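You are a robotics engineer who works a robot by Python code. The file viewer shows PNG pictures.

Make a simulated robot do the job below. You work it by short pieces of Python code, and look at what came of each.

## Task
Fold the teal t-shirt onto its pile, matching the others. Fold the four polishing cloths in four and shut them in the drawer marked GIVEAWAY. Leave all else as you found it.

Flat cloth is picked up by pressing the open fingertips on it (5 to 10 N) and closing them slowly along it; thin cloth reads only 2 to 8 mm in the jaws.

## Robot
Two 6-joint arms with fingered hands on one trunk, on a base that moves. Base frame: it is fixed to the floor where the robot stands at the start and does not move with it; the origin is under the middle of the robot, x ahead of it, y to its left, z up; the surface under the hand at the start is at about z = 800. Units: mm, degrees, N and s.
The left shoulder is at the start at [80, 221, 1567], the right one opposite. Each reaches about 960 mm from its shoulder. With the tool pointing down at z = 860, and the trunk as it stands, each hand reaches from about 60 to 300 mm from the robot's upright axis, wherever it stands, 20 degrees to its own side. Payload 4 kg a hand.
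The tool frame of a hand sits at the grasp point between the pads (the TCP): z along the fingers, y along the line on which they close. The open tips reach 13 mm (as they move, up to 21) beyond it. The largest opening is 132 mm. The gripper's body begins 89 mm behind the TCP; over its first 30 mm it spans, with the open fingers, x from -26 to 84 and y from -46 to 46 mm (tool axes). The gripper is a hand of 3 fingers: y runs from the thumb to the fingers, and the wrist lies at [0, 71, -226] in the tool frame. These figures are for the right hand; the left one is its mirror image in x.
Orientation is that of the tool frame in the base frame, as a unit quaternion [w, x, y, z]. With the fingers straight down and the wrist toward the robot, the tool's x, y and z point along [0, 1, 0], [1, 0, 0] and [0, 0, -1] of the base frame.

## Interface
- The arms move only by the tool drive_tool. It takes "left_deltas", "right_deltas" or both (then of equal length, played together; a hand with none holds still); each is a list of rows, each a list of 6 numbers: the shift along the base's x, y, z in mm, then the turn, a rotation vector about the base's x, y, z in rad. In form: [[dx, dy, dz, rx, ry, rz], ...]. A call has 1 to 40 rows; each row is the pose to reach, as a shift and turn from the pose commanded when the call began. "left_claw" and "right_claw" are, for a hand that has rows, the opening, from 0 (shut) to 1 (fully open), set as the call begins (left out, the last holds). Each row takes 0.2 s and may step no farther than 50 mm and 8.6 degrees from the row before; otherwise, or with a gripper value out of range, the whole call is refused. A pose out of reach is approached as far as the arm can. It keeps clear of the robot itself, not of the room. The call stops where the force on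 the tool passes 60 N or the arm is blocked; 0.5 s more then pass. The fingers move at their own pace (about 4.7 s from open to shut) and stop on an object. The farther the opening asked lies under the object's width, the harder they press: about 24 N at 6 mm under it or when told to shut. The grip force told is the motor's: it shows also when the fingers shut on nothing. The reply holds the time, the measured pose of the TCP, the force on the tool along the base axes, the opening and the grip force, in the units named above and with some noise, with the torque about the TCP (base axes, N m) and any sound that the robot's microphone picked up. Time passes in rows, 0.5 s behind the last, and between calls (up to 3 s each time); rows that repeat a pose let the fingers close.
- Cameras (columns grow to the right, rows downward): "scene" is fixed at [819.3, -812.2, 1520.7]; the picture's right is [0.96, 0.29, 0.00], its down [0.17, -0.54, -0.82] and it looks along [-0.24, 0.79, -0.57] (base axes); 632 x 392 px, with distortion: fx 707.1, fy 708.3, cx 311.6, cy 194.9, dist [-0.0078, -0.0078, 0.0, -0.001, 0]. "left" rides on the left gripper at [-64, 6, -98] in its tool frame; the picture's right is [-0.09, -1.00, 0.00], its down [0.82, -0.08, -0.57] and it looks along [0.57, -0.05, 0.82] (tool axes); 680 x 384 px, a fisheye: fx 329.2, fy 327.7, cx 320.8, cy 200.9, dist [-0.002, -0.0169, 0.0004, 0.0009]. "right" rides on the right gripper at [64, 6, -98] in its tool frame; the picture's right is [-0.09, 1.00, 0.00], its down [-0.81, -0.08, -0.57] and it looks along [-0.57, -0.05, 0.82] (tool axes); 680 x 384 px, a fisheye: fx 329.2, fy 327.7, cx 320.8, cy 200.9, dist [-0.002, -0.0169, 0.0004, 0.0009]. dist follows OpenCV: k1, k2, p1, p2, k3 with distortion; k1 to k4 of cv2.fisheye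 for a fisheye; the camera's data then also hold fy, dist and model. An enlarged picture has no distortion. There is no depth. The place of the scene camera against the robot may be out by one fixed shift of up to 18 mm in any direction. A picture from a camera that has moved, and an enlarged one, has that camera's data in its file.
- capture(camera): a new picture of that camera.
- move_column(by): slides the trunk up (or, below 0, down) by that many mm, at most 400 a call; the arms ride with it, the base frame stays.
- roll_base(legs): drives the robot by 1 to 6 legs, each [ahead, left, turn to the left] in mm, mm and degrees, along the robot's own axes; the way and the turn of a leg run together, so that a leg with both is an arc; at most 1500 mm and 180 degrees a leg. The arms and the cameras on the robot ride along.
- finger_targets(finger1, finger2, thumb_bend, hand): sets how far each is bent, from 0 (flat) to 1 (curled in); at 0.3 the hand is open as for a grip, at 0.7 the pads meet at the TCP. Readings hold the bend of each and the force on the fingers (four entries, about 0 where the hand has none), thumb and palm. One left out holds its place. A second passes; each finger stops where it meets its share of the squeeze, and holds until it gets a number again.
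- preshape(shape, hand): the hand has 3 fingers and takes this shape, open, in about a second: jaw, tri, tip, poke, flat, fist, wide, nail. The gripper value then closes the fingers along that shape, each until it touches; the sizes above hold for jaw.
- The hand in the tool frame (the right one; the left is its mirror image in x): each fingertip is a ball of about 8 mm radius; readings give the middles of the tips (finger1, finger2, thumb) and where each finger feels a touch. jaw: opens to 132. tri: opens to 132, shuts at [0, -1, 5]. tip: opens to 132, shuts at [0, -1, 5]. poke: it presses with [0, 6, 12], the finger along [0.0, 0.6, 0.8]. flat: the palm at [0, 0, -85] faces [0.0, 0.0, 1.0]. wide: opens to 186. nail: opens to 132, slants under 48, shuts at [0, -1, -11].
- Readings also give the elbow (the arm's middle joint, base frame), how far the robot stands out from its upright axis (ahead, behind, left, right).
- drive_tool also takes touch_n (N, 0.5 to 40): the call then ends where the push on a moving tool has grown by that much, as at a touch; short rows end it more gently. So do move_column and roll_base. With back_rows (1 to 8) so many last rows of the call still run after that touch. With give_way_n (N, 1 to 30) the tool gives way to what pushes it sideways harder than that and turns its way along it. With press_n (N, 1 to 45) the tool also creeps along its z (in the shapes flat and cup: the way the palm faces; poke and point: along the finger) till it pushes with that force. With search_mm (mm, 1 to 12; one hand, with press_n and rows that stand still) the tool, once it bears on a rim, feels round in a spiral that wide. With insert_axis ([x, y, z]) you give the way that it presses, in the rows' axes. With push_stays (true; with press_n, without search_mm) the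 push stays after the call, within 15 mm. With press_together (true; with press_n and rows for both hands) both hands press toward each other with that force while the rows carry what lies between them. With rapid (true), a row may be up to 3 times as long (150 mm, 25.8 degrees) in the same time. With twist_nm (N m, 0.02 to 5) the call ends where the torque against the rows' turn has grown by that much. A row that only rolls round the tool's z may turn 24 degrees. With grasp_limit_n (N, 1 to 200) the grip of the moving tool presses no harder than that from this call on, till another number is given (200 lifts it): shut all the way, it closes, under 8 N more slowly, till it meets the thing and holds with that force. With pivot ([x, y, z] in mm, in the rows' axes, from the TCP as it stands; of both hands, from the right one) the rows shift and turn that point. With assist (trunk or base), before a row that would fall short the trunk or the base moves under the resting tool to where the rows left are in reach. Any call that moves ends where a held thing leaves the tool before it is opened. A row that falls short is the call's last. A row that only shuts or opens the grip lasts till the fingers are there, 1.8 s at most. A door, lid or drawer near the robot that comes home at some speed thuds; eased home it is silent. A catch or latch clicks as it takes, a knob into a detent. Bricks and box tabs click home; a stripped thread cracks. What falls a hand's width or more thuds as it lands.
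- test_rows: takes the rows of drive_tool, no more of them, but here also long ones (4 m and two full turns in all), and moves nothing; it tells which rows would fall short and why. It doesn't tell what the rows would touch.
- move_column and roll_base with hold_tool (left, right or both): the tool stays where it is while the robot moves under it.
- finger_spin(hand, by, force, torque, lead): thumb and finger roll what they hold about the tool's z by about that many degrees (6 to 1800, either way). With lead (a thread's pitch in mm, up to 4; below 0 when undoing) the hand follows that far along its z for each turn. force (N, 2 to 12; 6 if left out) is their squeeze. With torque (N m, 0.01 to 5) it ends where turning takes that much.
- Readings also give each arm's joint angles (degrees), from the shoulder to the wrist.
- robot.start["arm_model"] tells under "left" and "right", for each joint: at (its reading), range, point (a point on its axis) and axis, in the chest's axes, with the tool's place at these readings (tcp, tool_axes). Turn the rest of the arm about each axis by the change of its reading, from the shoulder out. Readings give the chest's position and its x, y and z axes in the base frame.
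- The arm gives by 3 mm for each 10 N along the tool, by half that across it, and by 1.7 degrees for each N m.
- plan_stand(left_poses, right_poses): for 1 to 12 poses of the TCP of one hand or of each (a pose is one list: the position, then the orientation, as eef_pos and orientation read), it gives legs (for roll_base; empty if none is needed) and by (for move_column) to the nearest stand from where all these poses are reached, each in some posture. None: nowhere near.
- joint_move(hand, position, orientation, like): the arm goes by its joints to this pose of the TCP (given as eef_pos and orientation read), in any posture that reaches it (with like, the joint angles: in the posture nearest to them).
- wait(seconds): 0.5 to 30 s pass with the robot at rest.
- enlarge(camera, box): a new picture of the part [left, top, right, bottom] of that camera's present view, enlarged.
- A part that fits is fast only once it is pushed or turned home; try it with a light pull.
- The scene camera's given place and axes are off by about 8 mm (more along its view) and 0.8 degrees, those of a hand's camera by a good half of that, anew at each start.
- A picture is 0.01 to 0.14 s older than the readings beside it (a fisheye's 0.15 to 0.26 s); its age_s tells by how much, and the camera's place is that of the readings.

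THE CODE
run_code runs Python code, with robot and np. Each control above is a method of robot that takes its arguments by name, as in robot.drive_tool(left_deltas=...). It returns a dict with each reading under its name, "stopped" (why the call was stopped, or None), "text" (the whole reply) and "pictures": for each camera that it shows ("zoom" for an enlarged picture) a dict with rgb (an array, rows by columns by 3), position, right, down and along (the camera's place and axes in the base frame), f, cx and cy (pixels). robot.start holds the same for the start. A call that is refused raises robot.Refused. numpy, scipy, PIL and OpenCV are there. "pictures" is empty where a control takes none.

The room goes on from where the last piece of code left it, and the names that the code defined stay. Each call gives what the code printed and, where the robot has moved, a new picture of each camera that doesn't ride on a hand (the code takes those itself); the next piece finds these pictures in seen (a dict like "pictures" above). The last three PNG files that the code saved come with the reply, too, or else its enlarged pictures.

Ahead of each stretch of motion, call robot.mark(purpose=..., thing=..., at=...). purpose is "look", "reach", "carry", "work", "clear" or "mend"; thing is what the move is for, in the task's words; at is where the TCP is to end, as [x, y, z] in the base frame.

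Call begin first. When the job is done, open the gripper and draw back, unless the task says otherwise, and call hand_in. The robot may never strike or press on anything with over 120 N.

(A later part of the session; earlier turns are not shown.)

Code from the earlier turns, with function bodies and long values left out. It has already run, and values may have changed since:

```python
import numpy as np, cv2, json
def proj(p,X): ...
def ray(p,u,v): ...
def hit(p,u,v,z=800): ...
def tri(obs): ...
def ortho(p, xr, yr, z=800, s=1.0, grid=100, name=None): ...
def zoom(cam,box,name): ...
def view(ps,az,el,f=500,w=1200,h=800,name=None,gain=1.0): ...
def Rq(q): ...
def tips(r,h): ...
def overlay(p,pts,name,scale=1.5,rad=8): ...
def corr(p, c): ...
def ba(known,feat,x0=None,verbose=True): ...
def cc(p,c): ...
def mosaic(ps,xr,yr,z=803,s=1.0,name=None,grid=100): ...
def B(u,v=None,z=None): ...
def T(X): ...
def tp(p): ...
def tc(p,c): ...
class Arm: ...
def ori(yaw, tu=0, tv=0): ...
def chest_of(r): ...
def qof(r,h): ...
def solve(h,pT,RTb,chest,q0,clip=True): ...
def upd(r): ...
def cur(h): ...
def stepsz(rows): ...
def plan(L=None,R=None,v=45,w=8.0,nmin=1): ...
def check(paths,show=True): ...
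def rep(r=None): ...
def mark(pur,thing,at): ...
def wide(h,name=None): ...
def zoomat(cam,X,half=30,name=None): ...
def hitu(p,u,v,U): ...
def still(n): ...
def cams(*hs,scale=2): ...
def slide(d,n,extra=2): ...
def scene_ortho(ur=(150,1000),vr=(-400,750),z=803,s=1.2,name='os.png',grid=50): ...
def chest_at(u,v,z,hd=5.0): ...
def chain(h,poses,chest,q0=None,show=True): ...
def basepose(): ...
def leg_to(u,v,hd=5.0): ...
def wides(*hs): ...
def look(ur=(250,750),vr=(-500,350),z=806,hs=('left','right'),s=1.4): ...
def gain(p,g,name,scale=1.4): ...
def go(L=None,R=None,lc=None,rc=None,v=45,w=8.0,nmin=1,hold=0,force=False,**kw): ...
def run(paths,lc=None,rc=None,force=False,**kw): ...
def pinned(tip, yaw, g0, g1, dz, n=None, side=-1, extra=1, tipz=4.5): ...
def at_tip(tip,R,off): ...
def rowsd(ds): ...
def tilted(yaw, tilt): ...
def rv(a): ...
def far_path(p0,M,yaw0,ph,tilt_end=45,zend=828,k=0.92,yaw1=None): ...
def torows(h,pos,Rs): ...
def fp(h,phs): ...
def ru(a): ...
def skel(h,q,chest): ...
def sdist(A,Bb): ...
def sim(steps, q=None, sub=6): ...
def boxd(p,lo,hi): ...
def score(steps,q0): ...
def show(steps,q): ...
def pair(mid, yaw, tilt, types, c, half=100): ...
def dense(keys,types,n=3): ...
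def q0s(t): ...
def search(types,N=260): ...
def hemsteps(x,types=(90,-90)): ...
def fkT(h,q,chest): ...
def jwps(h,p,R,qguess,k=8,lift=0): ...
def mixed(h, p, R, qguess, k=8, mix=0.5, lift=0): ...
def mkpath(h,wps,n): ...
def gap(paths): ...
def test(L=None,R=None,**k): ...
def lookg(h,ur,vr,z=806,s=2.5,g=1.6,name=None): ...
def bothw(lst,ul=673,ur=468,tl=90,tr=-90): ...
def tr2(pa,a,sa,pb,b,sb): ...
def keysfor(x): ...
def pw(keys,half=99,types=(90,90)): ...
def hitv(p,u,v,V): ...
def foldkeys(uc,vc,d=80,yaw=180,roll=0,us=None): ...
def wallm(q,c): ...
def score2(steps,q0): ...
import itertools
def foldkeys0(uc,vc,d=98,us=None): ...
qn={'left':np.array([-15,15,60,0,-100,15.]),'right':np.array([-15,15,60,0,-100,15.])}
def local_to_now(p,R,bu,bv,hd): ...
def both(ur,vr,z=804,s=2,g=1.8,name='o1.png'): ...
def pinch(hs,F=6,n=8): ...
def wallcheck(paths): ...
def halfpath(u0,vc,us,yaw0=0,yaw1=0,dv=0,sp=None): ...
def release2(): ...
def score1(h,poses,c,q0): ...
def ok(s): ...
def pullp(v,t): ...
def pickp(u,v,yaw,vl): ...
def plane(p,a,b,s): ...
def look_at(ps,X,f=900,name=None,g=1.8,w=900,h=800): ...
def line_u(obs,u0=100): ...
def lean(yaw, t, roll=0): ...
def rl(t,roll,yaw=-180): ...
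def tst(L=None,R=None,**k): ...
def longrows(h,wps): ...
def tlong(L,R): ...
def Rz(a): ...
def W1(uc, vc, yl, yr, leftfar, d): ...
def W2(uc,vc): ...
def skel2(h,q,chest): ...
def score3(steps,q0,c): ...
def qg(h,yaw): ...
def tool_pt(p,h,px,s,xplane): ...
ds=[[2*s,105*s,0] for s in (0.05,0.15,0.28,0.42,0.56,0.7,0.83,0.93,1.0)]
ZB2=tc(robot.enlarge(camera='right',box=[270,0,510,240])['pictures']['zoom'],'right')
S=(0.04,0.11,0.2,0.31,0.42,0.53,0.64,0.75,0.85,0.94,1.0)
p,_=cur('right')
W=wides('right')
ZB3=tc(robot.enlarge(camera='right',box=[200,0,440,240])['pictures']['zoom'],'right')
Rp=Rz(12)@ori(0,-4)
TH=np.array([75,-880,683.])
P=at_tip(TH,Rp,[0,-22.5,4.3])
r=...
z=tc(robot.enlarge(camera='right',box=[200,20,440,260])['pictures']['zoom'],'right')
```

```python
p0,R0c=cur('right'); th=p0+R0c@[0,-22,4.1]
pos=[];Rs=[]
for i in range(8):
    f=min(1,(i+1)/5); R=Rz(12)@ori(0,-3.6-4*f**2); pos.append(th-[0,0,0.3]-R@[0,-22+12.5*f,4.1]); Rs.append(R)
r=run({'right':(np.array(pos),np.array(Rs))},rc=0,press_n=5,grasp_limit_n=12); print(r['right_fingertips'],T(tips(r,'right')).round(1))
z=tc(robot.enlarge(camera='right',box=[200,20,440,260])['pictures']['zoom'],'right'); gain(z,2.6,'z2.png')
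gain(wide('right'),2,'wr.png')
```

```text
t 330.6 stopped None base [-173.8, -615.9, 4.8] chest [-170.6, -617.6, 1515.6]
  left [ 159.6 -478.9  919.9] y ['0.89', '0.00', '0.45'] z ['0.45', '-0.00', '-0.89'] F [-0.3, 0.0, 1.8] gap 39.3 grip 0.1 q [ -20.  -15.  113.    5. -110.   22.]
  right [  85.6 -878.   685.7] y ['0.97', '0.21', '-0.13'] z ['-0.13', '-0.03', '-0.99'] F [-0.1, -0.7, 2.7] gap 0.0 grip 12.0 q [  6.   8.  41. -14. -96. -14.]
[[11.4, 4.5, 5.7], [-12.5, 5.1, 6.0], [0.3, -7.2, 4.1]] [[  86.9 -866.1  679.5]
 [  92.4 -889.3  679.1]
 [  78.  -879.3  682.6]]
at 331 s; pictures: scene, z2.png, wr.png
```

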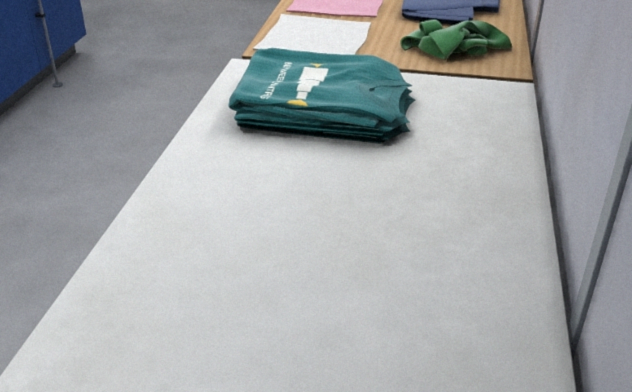

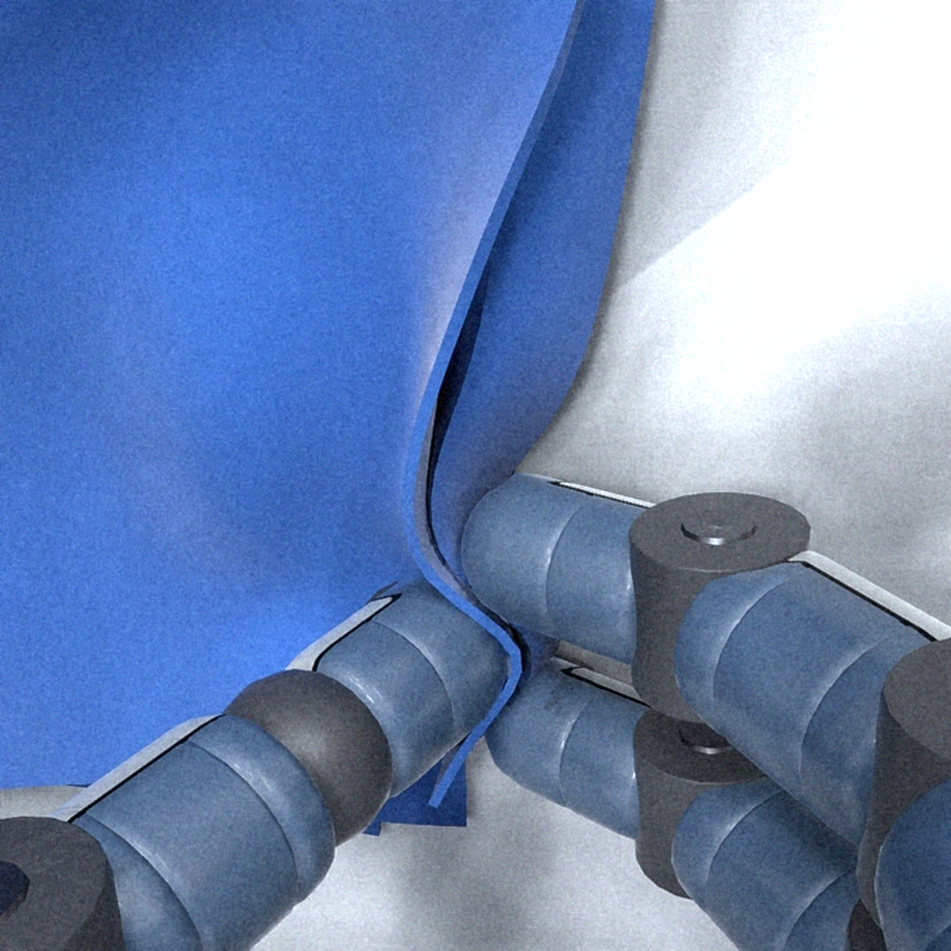

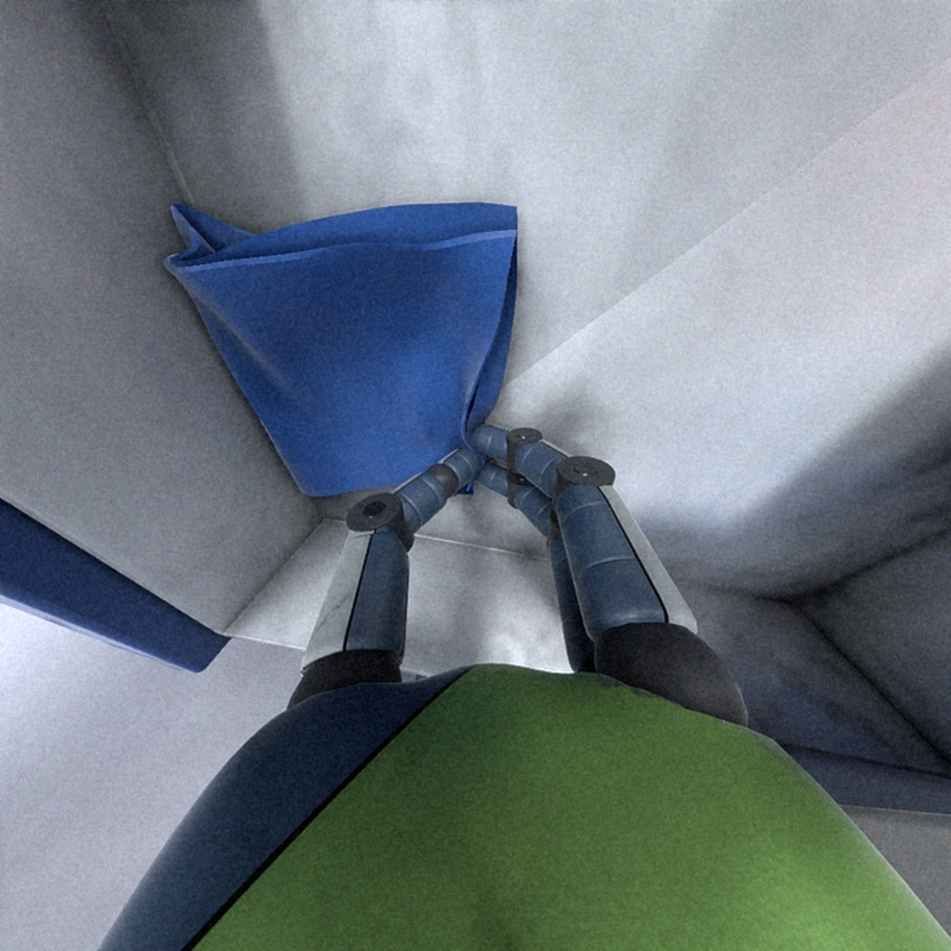

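```python
p,_=cur('right')
Rw=[(p+[-6,0,16],Rz(11)@ori(0,-8)),(p+[-16,-10,34],Rz(6)@ori(0,-8)),(p+[-17,-24,24],Rz(2)@ori(0,-9)),(p+[-15,-23,6],Rz(1)@ori(0,-10))]
mark('mend','blue polishing cloth',Rw[-1][0])
go(None,Rw,v=12)
W=wides('right'); gain(W['right'],2,'wr.png')
z=tc(robot.enlarge(camera='right',box=[200,20,440,260])['pictures']['zoom'],'right'); gain(z,2.6,'z2.png')
lookg('right',(-60,160),(-1000,-720),z=676,s=3.4,g=2.0,name='o1.png')
```

```text
t 333.5 stopped None base [-173.9, -615.9, 4.8] chest [-170.1, -617.7, 1515.6]
  left [ 159.7 -479.1  919.9] y ['0.89', '0.00', '0.45'] z ['0.45', '-0.00', '-0.89'] F [0.0, 0.0, 1.4] gap 39.3 grip 0.0 q [ -20.  -15.  113.    5. -110.   22.]
  right [  70.8 -900.9  691.9] y ['0.98', '0.02', '-0.18'] z ['-0.17', '-0.01', '-0.98'] F [-0.3, -0.5, 0.7] gap 0.0 grip 12.0 q [ 13.   9.  41. -11. -99. -11.]
at 334 s; pictures: scene, wr.png, z2.png, o1.png
```

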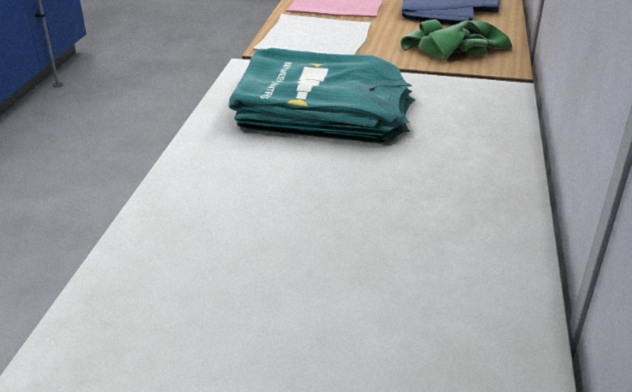

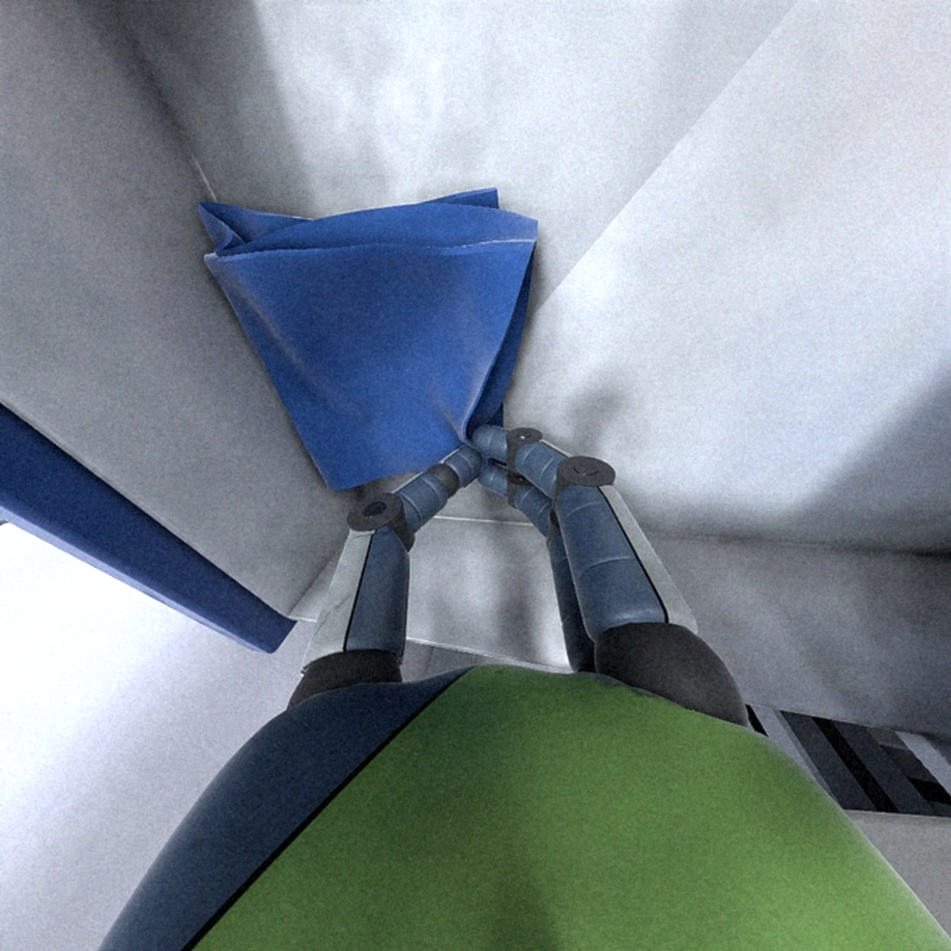

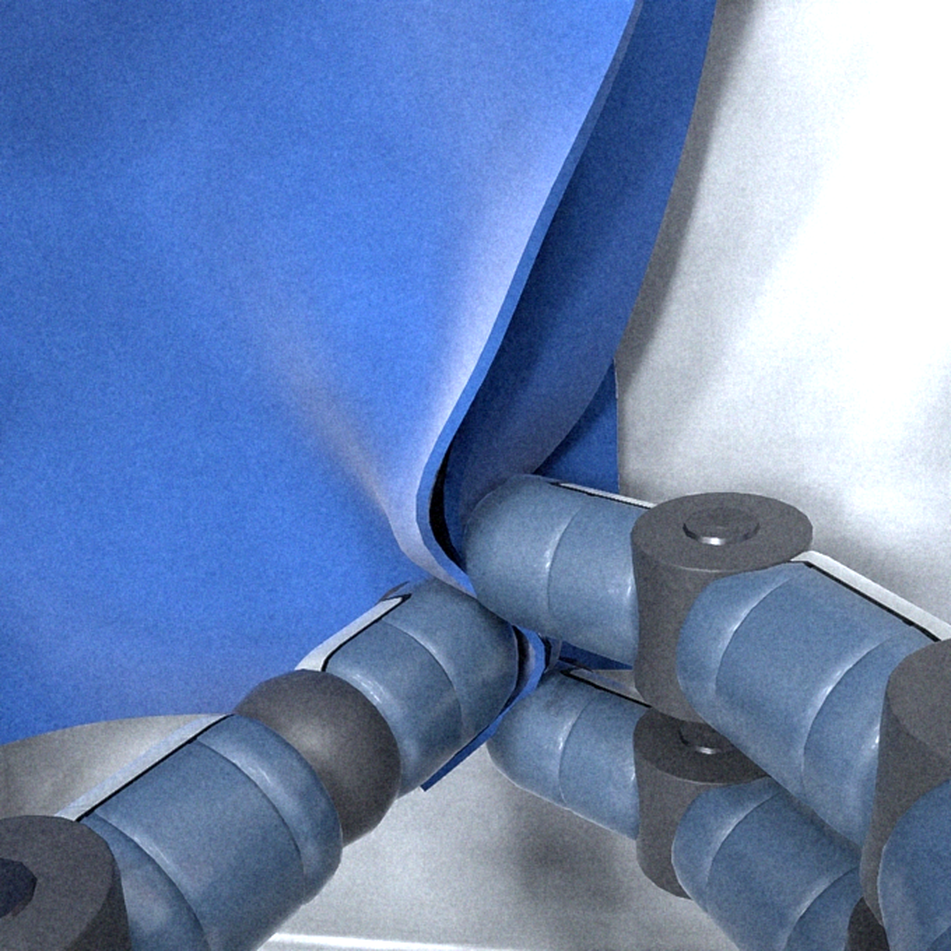

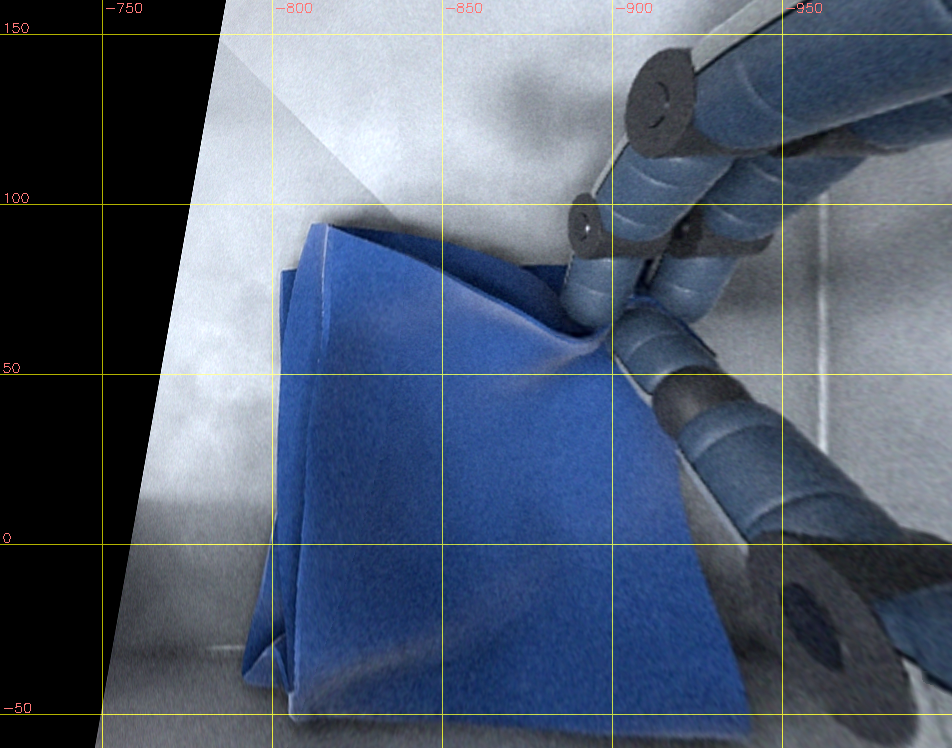

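```python
p,R=cur('right')
Rw=[(p+[5,1,0.5],None,2),(p+[9,1,2],None,3.5),(p+[10,2,22],Rz(1)@ori(0,-5),5.5),(p+[25,35,75],ori(0,6),8.5)]
mark('clear','blue polishing cloth',Rw[-1][0])
go(None,Rw,rc=0.2,nmin=9,grasp_limit_n=200)
W=wides('right'); gain(W['right'],2,'wr.png')
ZB4=tc(robot.enlarge(camera='right',box=[130,0,400,240])['pictures']['zoom'],'right'); gain(ZB4,2.6,'z2.png')
lookg('right',(-60,160),(-1000,-720),z=678,s=3.4,g=2.0,name='o1.png')
```

```text
t 335.9 stopped None base [-173.9, -615.9, 4.8] chest [-170.9, -617.6, 1515.6]
  left [ 159.7 -478.9  920. ] y ['0.89', '0.00', '0.45'] z ['0.45', '-0.00', '-0.89'] F [-0.4, 0.2, 1.5] gap 39.3 grip 0.1 q [ -20.  -15.  113.    5. -110.   22.]
  right [  96.1 -866.   766.4] y ['0.99', '0.00', '0.11'] z ['0.11', '-0.00', '-0.99'] F [-0.4, -0.3, 0.2] gap 26.2 grip 0.0 q [   9.   -9.   82.   -5. -106.   -9.]
at 336 s; pictures: scene, wr.png, z2.png, o1.png
```

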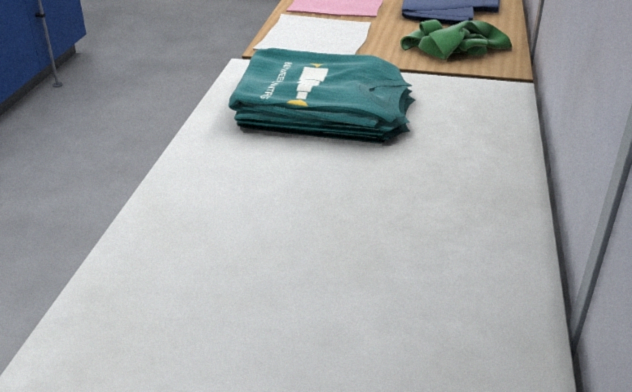

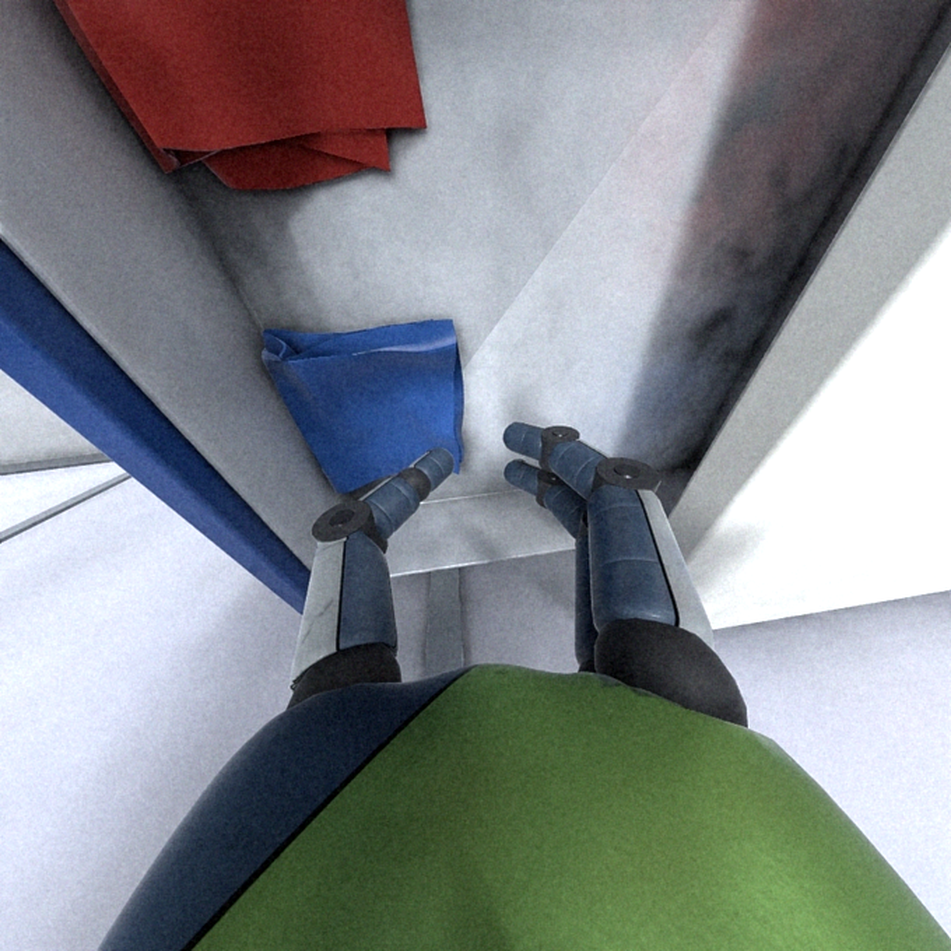

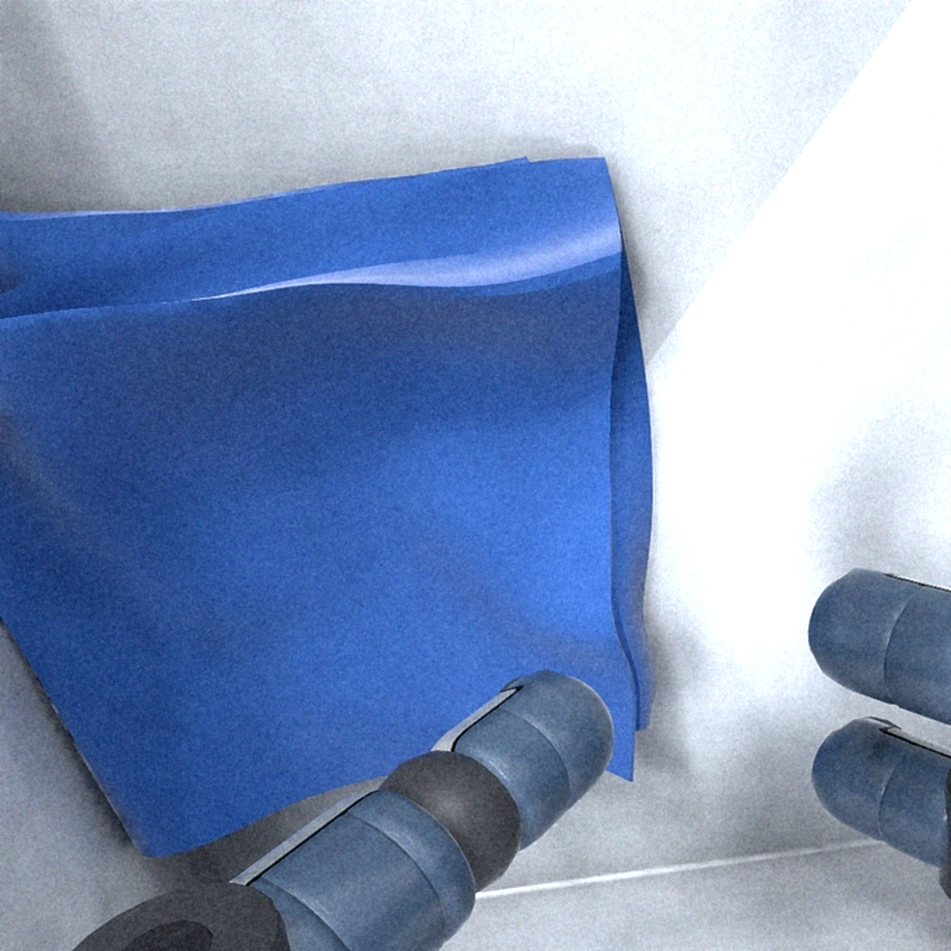

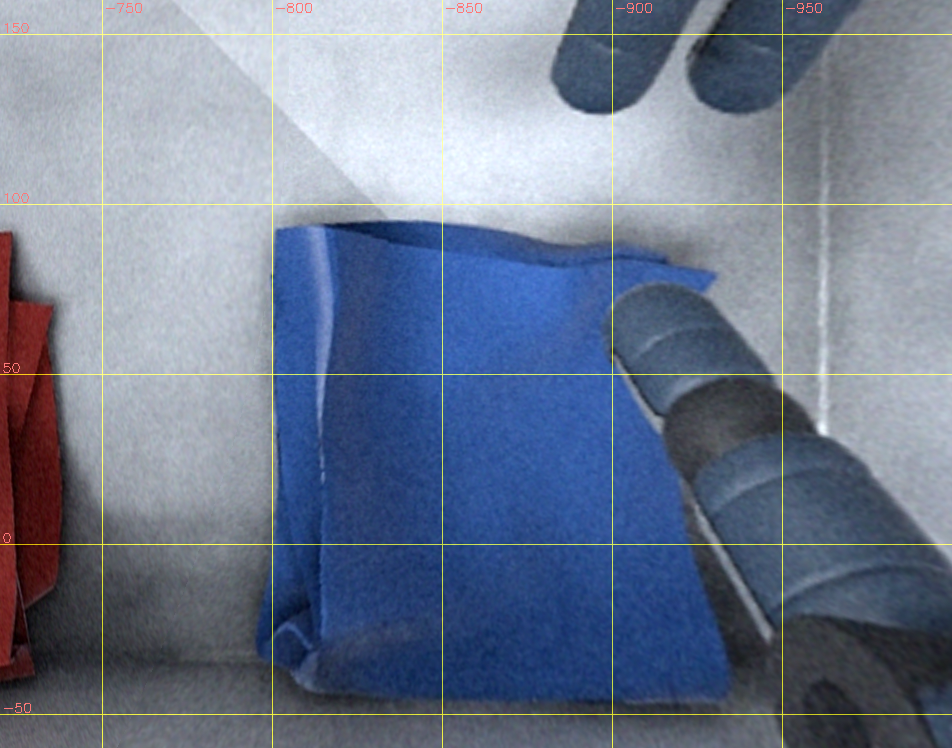

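```python
z=tc(robot.enlarge(camera='right',box=[60,0,380,20])['pictures']['zoom'],'right'); gain(z,3.0,'z1.png',1.6)
look_at([W['right']],[30,-720,680],1500,'z2.png',3.2)
res=[]
for bu,bv,hd,cz in itertools.product([-75,-100],[1000,1030,1060,1090,1120],[0,5,10],[1580,1540]):
    c=chest_at(bu,bv,cz,hd)
    s1=score3(foldkeys0(390,910,98,305),qn,c); s2=score3(foldkeys0(405,1215,98,320),qn,c)
    res.append((min(s1[0],s2[0]),bu,bv,hd,cz,s1[1],s2[1]))
res.sort(key=lambda a:-a[0])
for r_ in res[:10]: print(r_)
for bv in(910,):
    print(score3(foldkeys0(390,910,98,305),qn,chest_at(-75,bv,1580,5)))
```

```text
(-100, -75, 1000, 0, 1580, None, None)
(-100, -75, 1000, 0, 1540, None, None)
(-100, -75, 1000, 5, 1580, None, None)
(-100, -75, 1000, 5, 1540, None, None)
(-100, -75, 1000, 10, 1580, None, None)
(-100, -75, 1000, 10, 1540, None, None)
(-100, -75, 1030, 0, 1580, None, None)
(-100, -75, 1030, 0, 1540, None, None)
(-100, -75, 1030, 5, 1580, None, None)
(-100, -75, 1030, 5, 1540, None, None)
(np.float64(2.1143679226013887), (4, 18, 145, 17))
at 336 s; pictures: z1.png, z2.png
```

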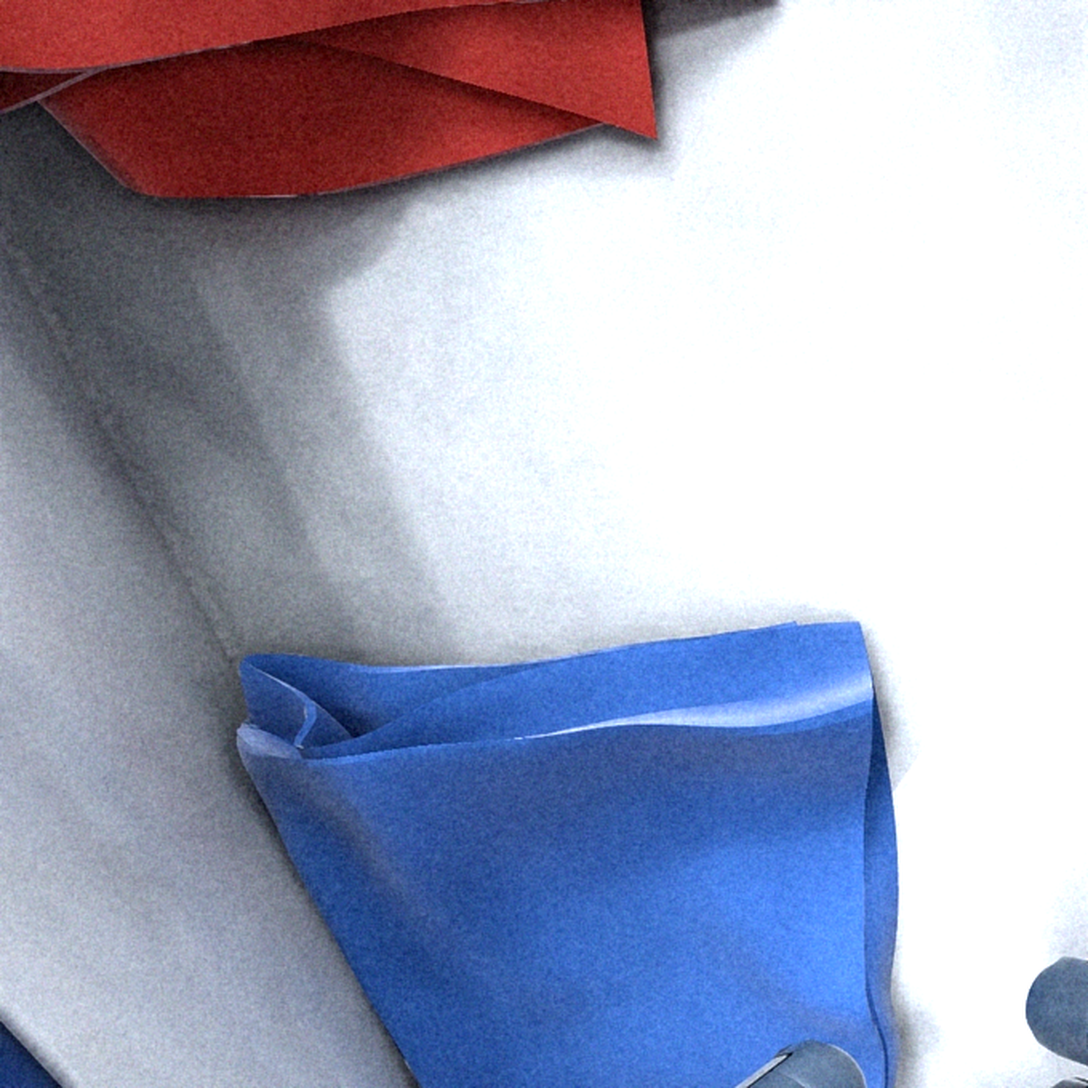

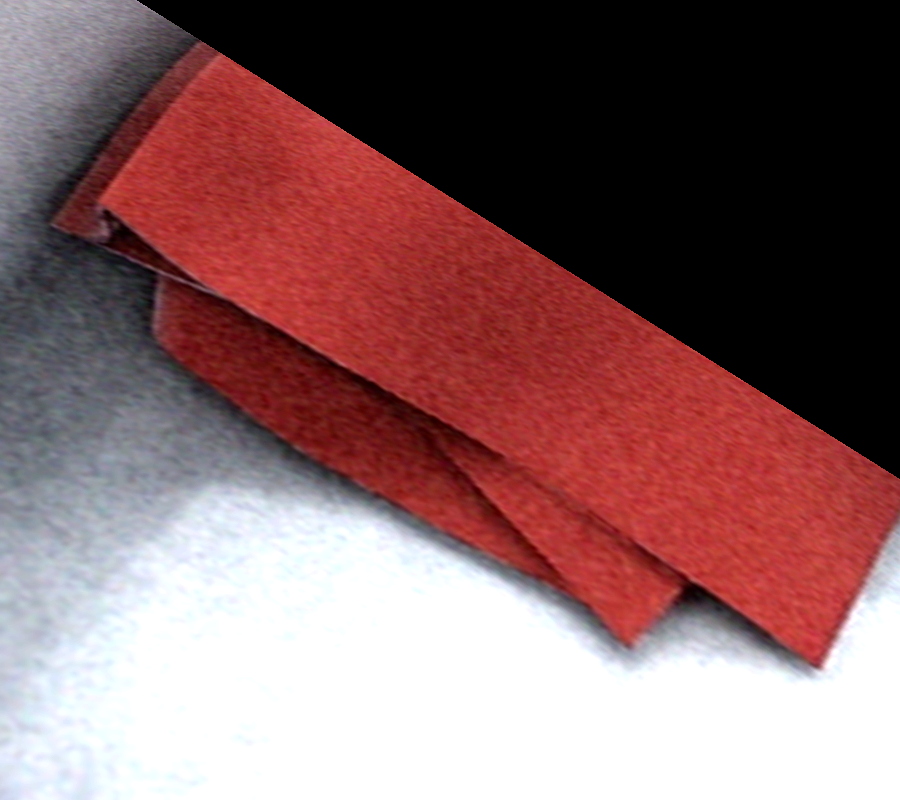

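```python
def foldkeys1(uc,vc,us,d=98):
    K=[(uc,865,13),(uc,815,0),(uc+6,850,10),(uc+22,905,23),(us+128,940,32),(us+86,903,33),(us+20,849,41),(us,828,45),(us-30,860,28)]
    return [((np.array([u,vc+d,z]),ori(0,t)),(np.array([u,vc-d,z]),ori(0,t))) for u,z,t in K]
def pick2(vl,vr,ul=352,ur=340):
    K=[(0,865,0,12,0.8),(0,816,0,0,1),(-10,880,12,5,1),(-40,940,25,12,1.3),(-60,945,25,25,1.8)]
    return [((np.array([ul+x,vl,z]),rv(ro)@ru(le*(2-f if f>1 else 1))@ori(-90*f)),(np.array([ur+x,vr,z]),rv(ro)@ru(-le*(2-f if f>1 else 1))@ori(90*f))) for x,z,le,ro,f in K]
for cz in(1515,1550):
    print(cz,'white',score3(foldkeys1(390,910,305),qn,chest_at(-85,910,cz,5)))
    for bv in(1140,1180,1215):
        print(cz,bv,'pink',score3(foldkeys1(405,1215,320),qn,chest_at(-85,bv,cz,5)),'pick',score3(pick2(1215,910),{'left':qg('left',-90),'right':qg('right',90)},chest_at(-85,bv,cz,5)))
c=chest_at(-85,1180,1515,5); show([(c,l,r) for l,r in pick2(1215,910)],{'left':qg('left',-90),'right':qg('right',90)})
sc=tc(robot.capture(camera='scene')['pictures']['scene'],'scene'); ortho(sc,(150,700),(650,1450),z=803,s=1.3,grid=50,name='os.png');
```

```text
1515 white (np.float64(1.2143835143890556), (1, 18, 149, 51))
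1515 1140 pink (np.float64(0.22991210165507425), (0, 18, 128, 34)) pick (np.float64(-41.38283059787285), (2, -41, 147, 69))
1515 1180 pink (np.float64(0.9235066994891099), (1, 18, 139, 42)) pick (np.float64(-41.3853576806882), (0, -41, 100, 64))
1515 1215 pink (np.float64(1.8039868113607724), (2, 18, 146, 46)) pick (-100, None)
1550 white (np.float64(7.4438126850622695), (7, 18, 147, 36))
1550 1140 pink (-100, None) pick (np.float64(-41.38315689526145), (6, -41, 150, 59))
1550 1180 pink (np.float64(-2.8808322476131814), (7, 18, 139, 12)) pick (np.float64(-41.38574689933917), (5, -41, 100, 53))
1550 1215 pink (np.float64(8.209829683260097), (8, 18, 146, 27)) pick (-100, None)
[ 352 1215  865] gap 61 | l [ -37    7   80  -30 -111  -36] e0 m4 el[ 140  172 -367] | r [ -3  -8  96 -38 -93 -65] e0 m22 el[  59 -222 -376]
[ 352 1215  816] gap 54 | l [ -35   13   64  -32 -101  -54] e0 m14 el[ 173  152 -357] | r [ -4  -3  83 -40 -85 -81] e0 m30 el[  95 -220 -376]
[ 342 1215  880] gap -36 | l [ -42   12   73  -43 -115  -54] e0 m-0 el[ 159  145 -359] | r [-12  -8  95 -52 -95 -77] e0 m20 el[  64 -223 -376]
[ 312 1215  940] gap -59 | l [ -52    3   90  -60 -113  -77] e0 m2 el[ 111  176 -372] | r [-18 -20 112 -60 -83 -93] e0 m32 el[ -13 -251 -365]
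[ 292 1215  945] gap 113 | l [-57 -17 109 -64 -76 -95] e0 m38 el[  36  282 -369] | r [   3  -38  121  -35  -22 -138] e0 m26 el[-125 -210 -319]
at 336 s; pictures: os.png
```

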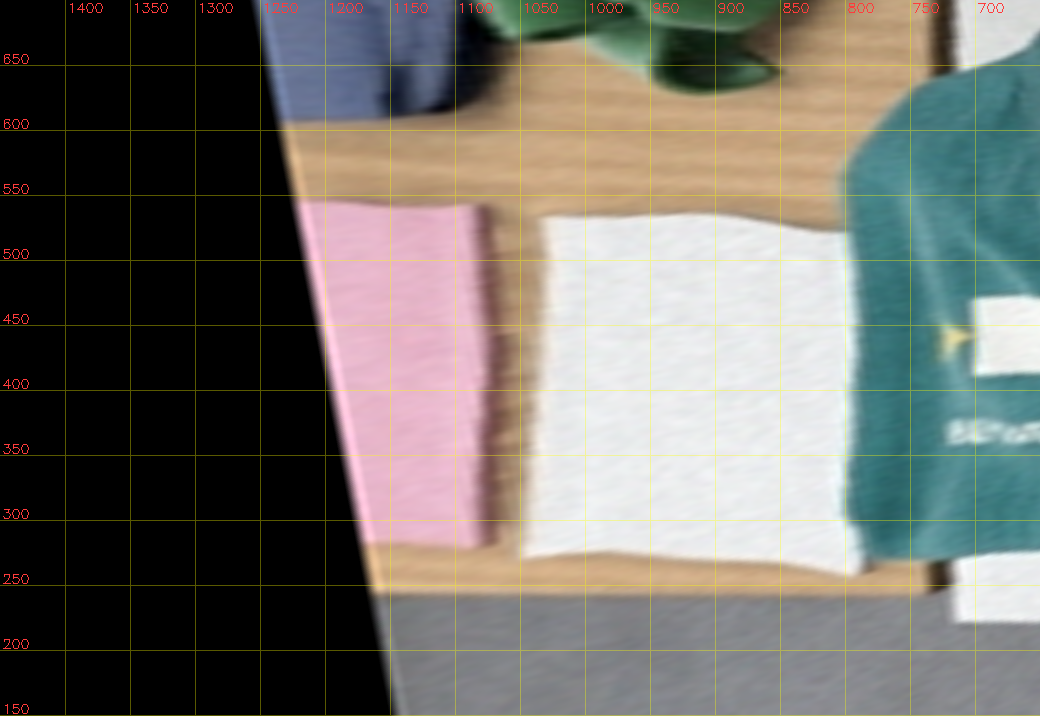

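```python
def laykeys(yl,yr,vl=-677,vr=-877):
    K=[(150,930,20),(165,870,22),(185,825,24),(196,800,25),(184,773,28),(162,743,32),(136,716,34),(115,700,35),(104,708,22),(125,780,6)]
    return [((np.array([u,vl,z]),rv(t)@ori(yl)),(np.array([u,vr,z]),rv(t)@ori(yr))) for u,z,t in K]
for yl,yr in((-180,-180),(-180,180)):
    res=[]
    for bu,bv,hd,cz in itertools.product([-330,-290,-250,-210],[-540,-600,-660,-720],[20,5,-10,-25],[1515,1470,1430]):
        c=chest_at(bu,bv,cz,hd)
        q0_={'left':qg('left',-170),'right':(np.array([25,-20,100,45,-45,135.]) if yr<0 else qg('right',170))}
        s=score3(laykeys(yl,yr),q0_,c)
        if s[1]: res.append((round(min(s[1][0],s[1][1],s[1][2]-70,s[1][3]-15)),bu,bv,hd,cz,s[1]))
    res.sort(key=lambda a:-a[0]); print(yl,yr)
    for r_ in res[:8]: print('  ',r_)
```

```text
-180 -180
   (24, -210, -540, -25, 1470, (24, 92, 127, 45))
   (21, -250, -540, -10, 1430, (21, 86, 94, 53))
   (20, -250, -540, -25, 1470, (20, 96, 142, 46))
   (20, -210, -540, -25, 1430, (20, 89, 120, 61))
   (18, -250, -540, -10, 1470, (26, 90, 102, 33))
   (17, -330, -540, 5, 1430, (22, 86, 96, 32))
   (17, -290, -540, -10, 1430, (17, 92, 117, 52))
   (17, -290, -540, -25, 1470, (17, 99, 152, 45))
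-180 180
   (29, -210, -720, -10, 1515, (29, 108, 154, 47))
   (27, -210, -720, 5, 1515, (27, 108, 149, 42))
   (24, -250, -720, 5, 1515, (28, 108, 137, 39))
   (22, -250, -720, 5, 1470, (22, 108, 140, 60))
   (22, -250, -720, -10, 1515, (22, 108, 150, 43))
   (21, -210, -720, -10, 1470, (21, 108, 159, 66))
   (19, -210, -720, 20, 1515, (22, 108, 118, 34))
   (19, -210, -720, 5, 1470, (19, 108, 157, 62))
at 336 s; pictures: none, as the robot has not moved
```

```python
(cu,cv),hd=basepose(); ST=(-72,912,5)
tl=np.array([cu+392+72,cv+108,925]); tr=np.array([cu+392+72,cv-108,925])
Lw=[(tl,ori(0,31))]
Rw=[([110,-845,845],ori(0,18)),([165,-775,910],ori(0,28)),(tr,ori(0,31))]
test(Lw,Rw)
mark('reach','white polishing cloth',[395,1010,816])
go(Lw,Rw,lc=0.25,rc=0.25)
W=wides('left','right'); ortho(W['right'],(-80,260),(-1000,-560),z=680,s=2.2,grid=50,name='o2.png')
l=leg_to(*ST); print(l)
r=upd(robot.roll_base(legs=[[l[0]/2,l[1]/2,l[2]/2]]*2)); rep(r); print(basepose())
W=both((200,600),(740,1100),z=803,s=1.8,g=1.0)
```

```text
left n 9 max err 0 min margin 5 q min [ -20.  -14.  104.    3. -110.   19.] max [ -18.   -5.  112.    5. -107.   21.] end [ -18.   -5.  104.    3. -107.   19.]
right n 9 max err 0 min margin 6 q min [ -19.  -19.   86.   -5. -109.   -9.] max [   8.   -5.  112.    3. -107.   20.] end [ -19.   -5.  104.    3. -107.   20.]
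gap 38
every row is in reach
t 338.9 stopped None base [-173.9, -615.9, 4.8] chest [-170.3, -617.2, 1515.6]
  left [ 236.5 -490.6  925.3] y ['0.86', '-0.00', '0.52'] z ['0.52', '0.01', '-0.86'] F [-0.2, -0.3, 1.5] gap 33.1 grip 0.0 q [ -19.   -6.  105.    3. -108.   20.]
  right [ 236.5 -705.7  924.7] y ['0.86', '0.00', '0.51'] z ['0.51', '0.00', '-0.86'] F [-0.8, -0.7, 0.0] gap 31.6 grip 0.1 q [ -20.   -5.  105.    3. -108.   20.]
[152.28117747293444, 1510.6687792528908, 0.20000000000000018]
t 346.8 stopped None base [-142.5, 913.5, 4.1] chest [-139.1, 917.8, 1515.6]
  left [ 402.7 1027.6  924.7] y ['0.86', '-0.01', '0.52'] z ['0.52', '-0.01', '-0.86'] F [-0.3, 0.0, 2.0] gap 33.1 grip 0.0 q [ -19.   -6.  105.    3. -108.   20.]
  right [399.6 813.1 924.8] y ['0.86', '-0.01', '0.51'] z ['0.51', '-0.01', '-0.86'] F [-0.5, -0.3, -0.7] gap 31.6 grip 0.1 q [ -19.   -6.  105.    3. -108.   20.]
(array([-62.3, 922.4]), 4.1)
at 347 s; pictures: scene, o2.png, o1.png
```

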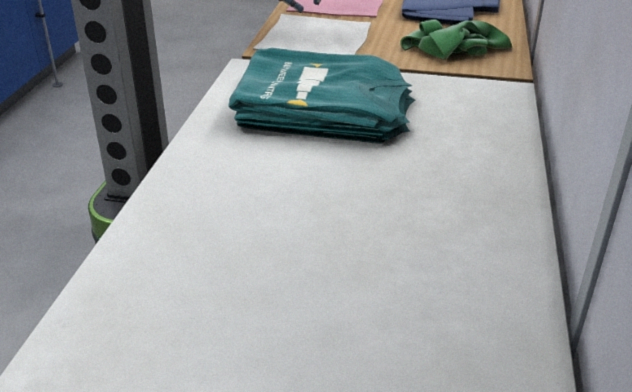

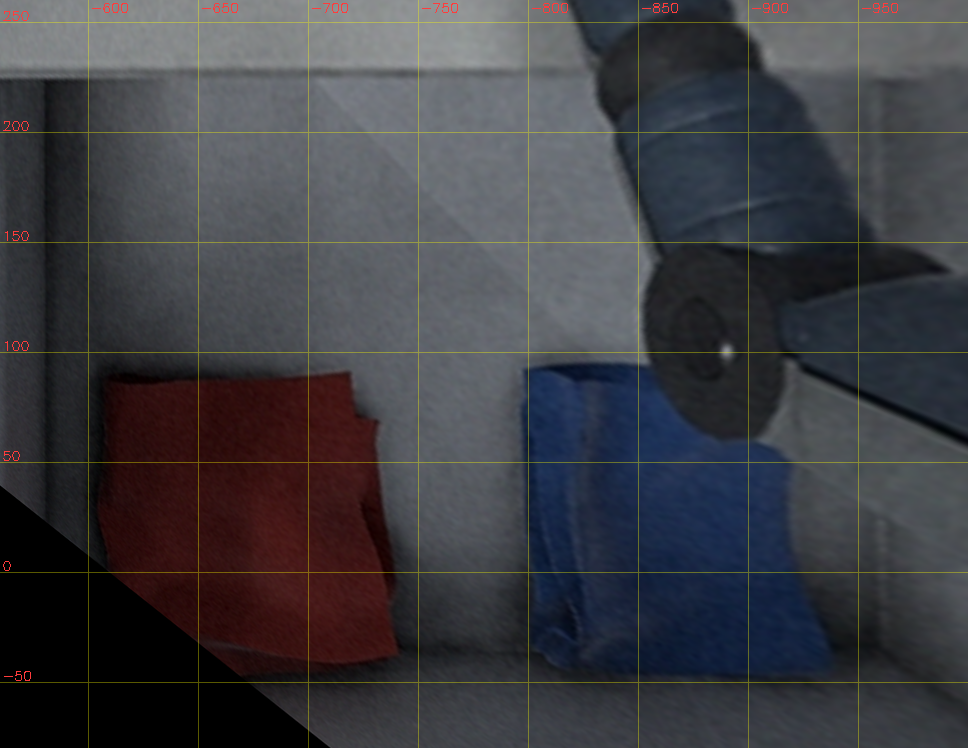

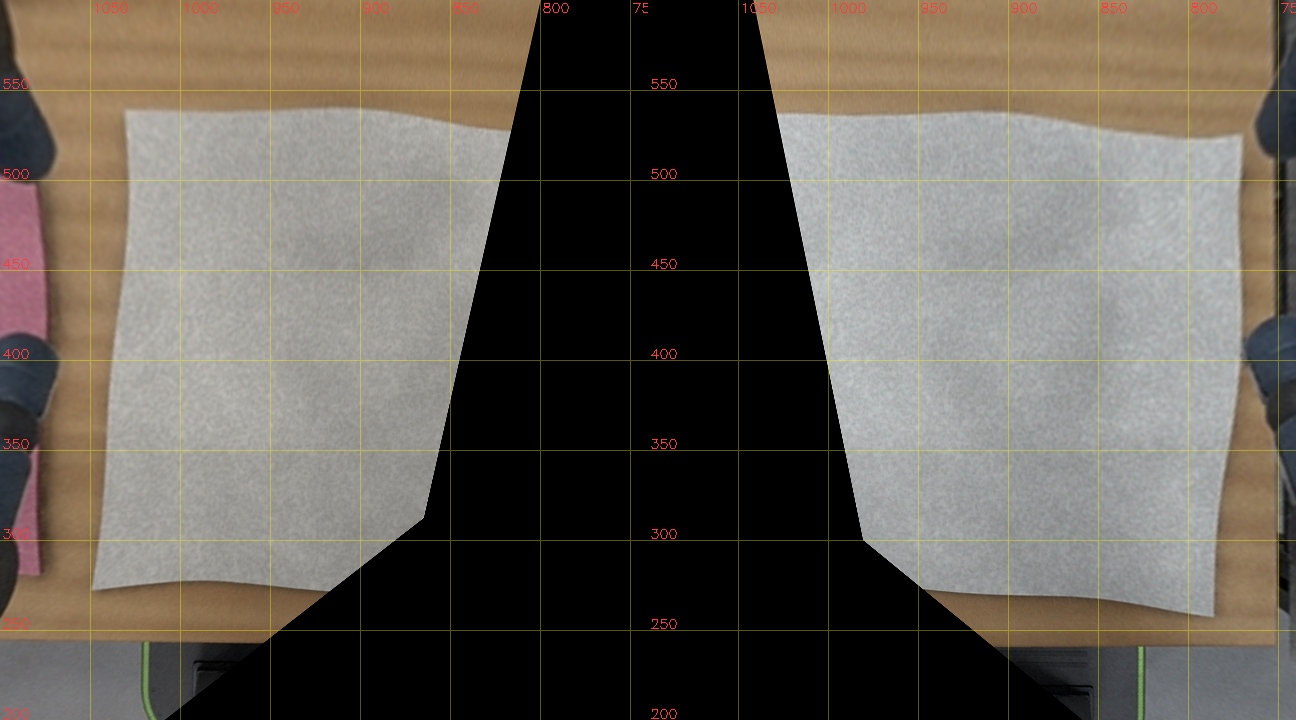

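```python
print(tr2(W['left'],proj(W['left'],[539,1031,803]),1,sc,proj(sc,[533,1032,803]),1))
PL=np.array([408.5,1004,826.]); PR=np.array([395,806,826.])
Lw=[(PL+[-1,8,45],Rz(-3)@ori(0,17)),(PL+[0,0,12],Rz(-4)@ori(0,5)),(PL,Rz(-4)@ori(0,1))]
Rw=[(PR+[1,2,45],Rz(-3)@ori(0,17)),(PR+[0,0,12],Rz(-4)@ori(0,5)),(PR,Rz(-4)@ori(0,1))]
test(Lw,Rw,v=30)
go(Lw,Rw,v=30)
W2=both((200,600),(740,1100),z=803,s=1.8,g=1.0)
```

```text
[ 534.7 1029.3  805.5] [1.9 1.9]
[ 534.7 1029.3  805.5]
left n 6 max err 0 min margin 1 q min [ -19.   -3.   57.    4. -114.   15.] max [ -17.   19.  101.    9. -108.   19.] end [ -17.   19.   57.    9. -114.   15.]
right n 6 max err 0 min margin -0 q min [ -19.   -4.   63.    4. -115.   18.] max [ -13.   15.  101.   11. -109.   20.] end [ -13.   15.   63.   11. -115.   18.]
gap 20
every row is in reach
t 348.6 stopped None base [-140.4, 909.5, 4.1] chest [-137.9, 913.7, 1515.6]
  left [ 408.3 1001.4  826.6] y ['1.00', '-0.07', '0.02'] z ['0.02', '-0.00', '-1.00'] F [0.2, -0.2, 0.3] gap 33.1 grip 0.0 q [ -17.   18.   59.    9. -115.   15.]
  right [394.5 804.  826. ] y ['1.00', '-0.07', '0.02'] z ['0.02', '0.00', '-1.00'] F [-0.2, -0.3, 0.4] gap 31.8 grip 0.1 q [ -13.   14.   64.   12. -116.   18.]
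at 349 s; pictures: scene, o1.png
```

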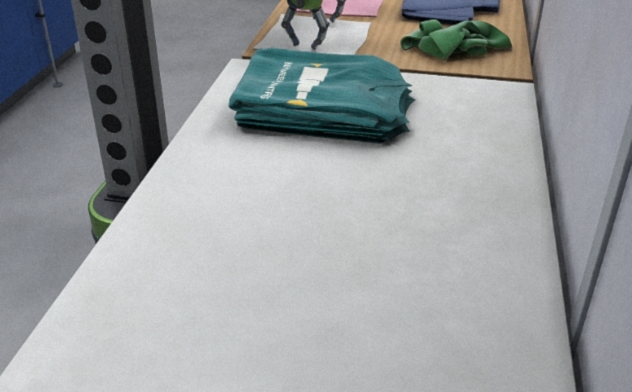

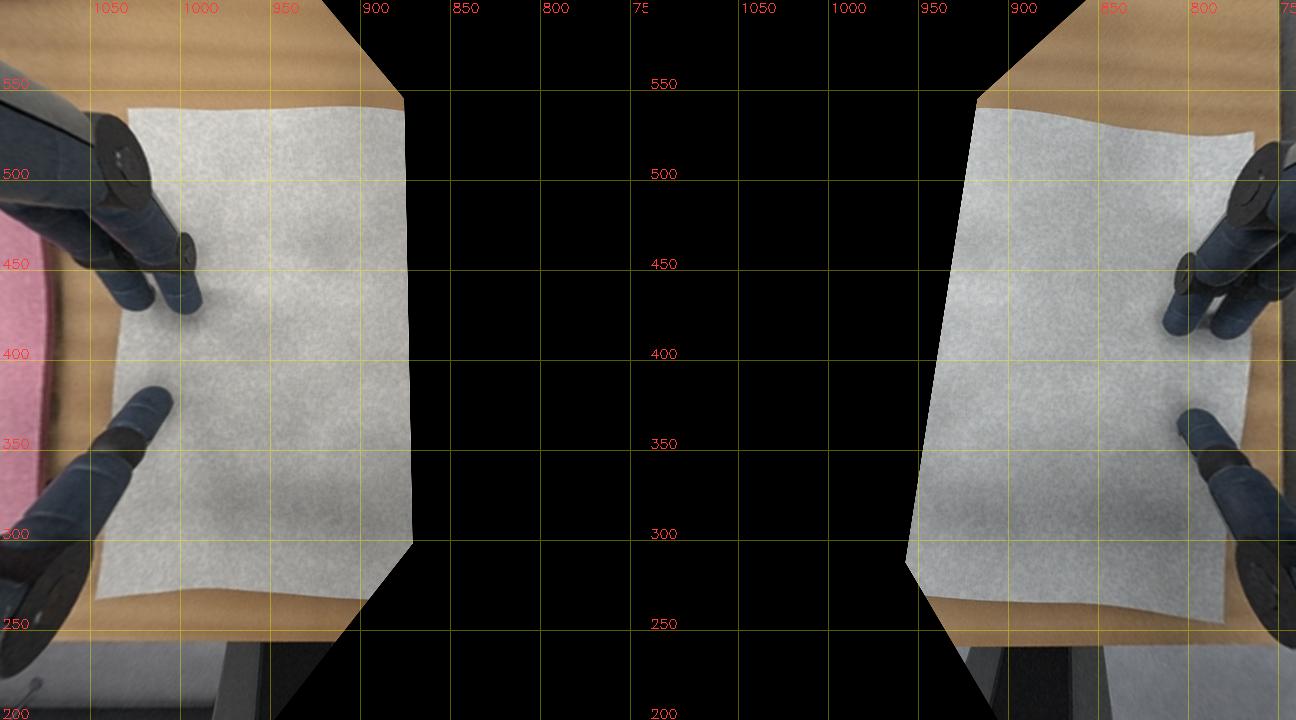

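```python
mark('work','white polishing cloth',PL-[0,0,6])
pinch(['left','right'],n=7)
W=both((200,600),(740,1100),z=809,s=1.8,g=1.0)
z=robot.enlarge(camera='left',box=[260,60,460,260])['pictures']['zoom']; gain(z,1.2,'z1.png')
z=robot.enlarge(camera='right',box=[220,60,420,260])['pictures']['zoom']; gain(z,1.2,'z2.png')
```

```text
press [0.9, 0.4] [np.float64(818.8), np.float64(820.7)]
press [6.1, 5.3] [np.float64(817.1), np.float64(817.4)]
t 354.0 stopped None base [-140.4, 909.5, 4.1] chest [-139.2, 913.4, 1515.7]
  left [ 409.1 1001.   817.3] y ['1.00', '-0.07', '0.02'] z ['0.02', '-0.00', '-1.00'] F [0.1, -1.4, 6.3] gap 0.0 grip 24.0 q [ -17.   18.   56.    9. -112.   14.]
  right [394.9 804.3 816.7] y ['1.00', '-0.07', '0.02'] z ['0.02', '0.00', '-1.00'] F [-0.3, 0.5, 5.7] gap 0.0 grip 24.5 q [ -13.   15.   62.   11. -114.   17.]
left [[-12.6, 5.9, 5.7], [11.5, 5.0, 5.6], [-0.4, -9.2, 3.5]]
right [[11.6, 5.1, 4.6], [-12.4, 4.7, 5.6], [-0.2, -10.4, 4.0]]
at 354 s; pictures: scene, o1.png, z1.png, z2.png
```

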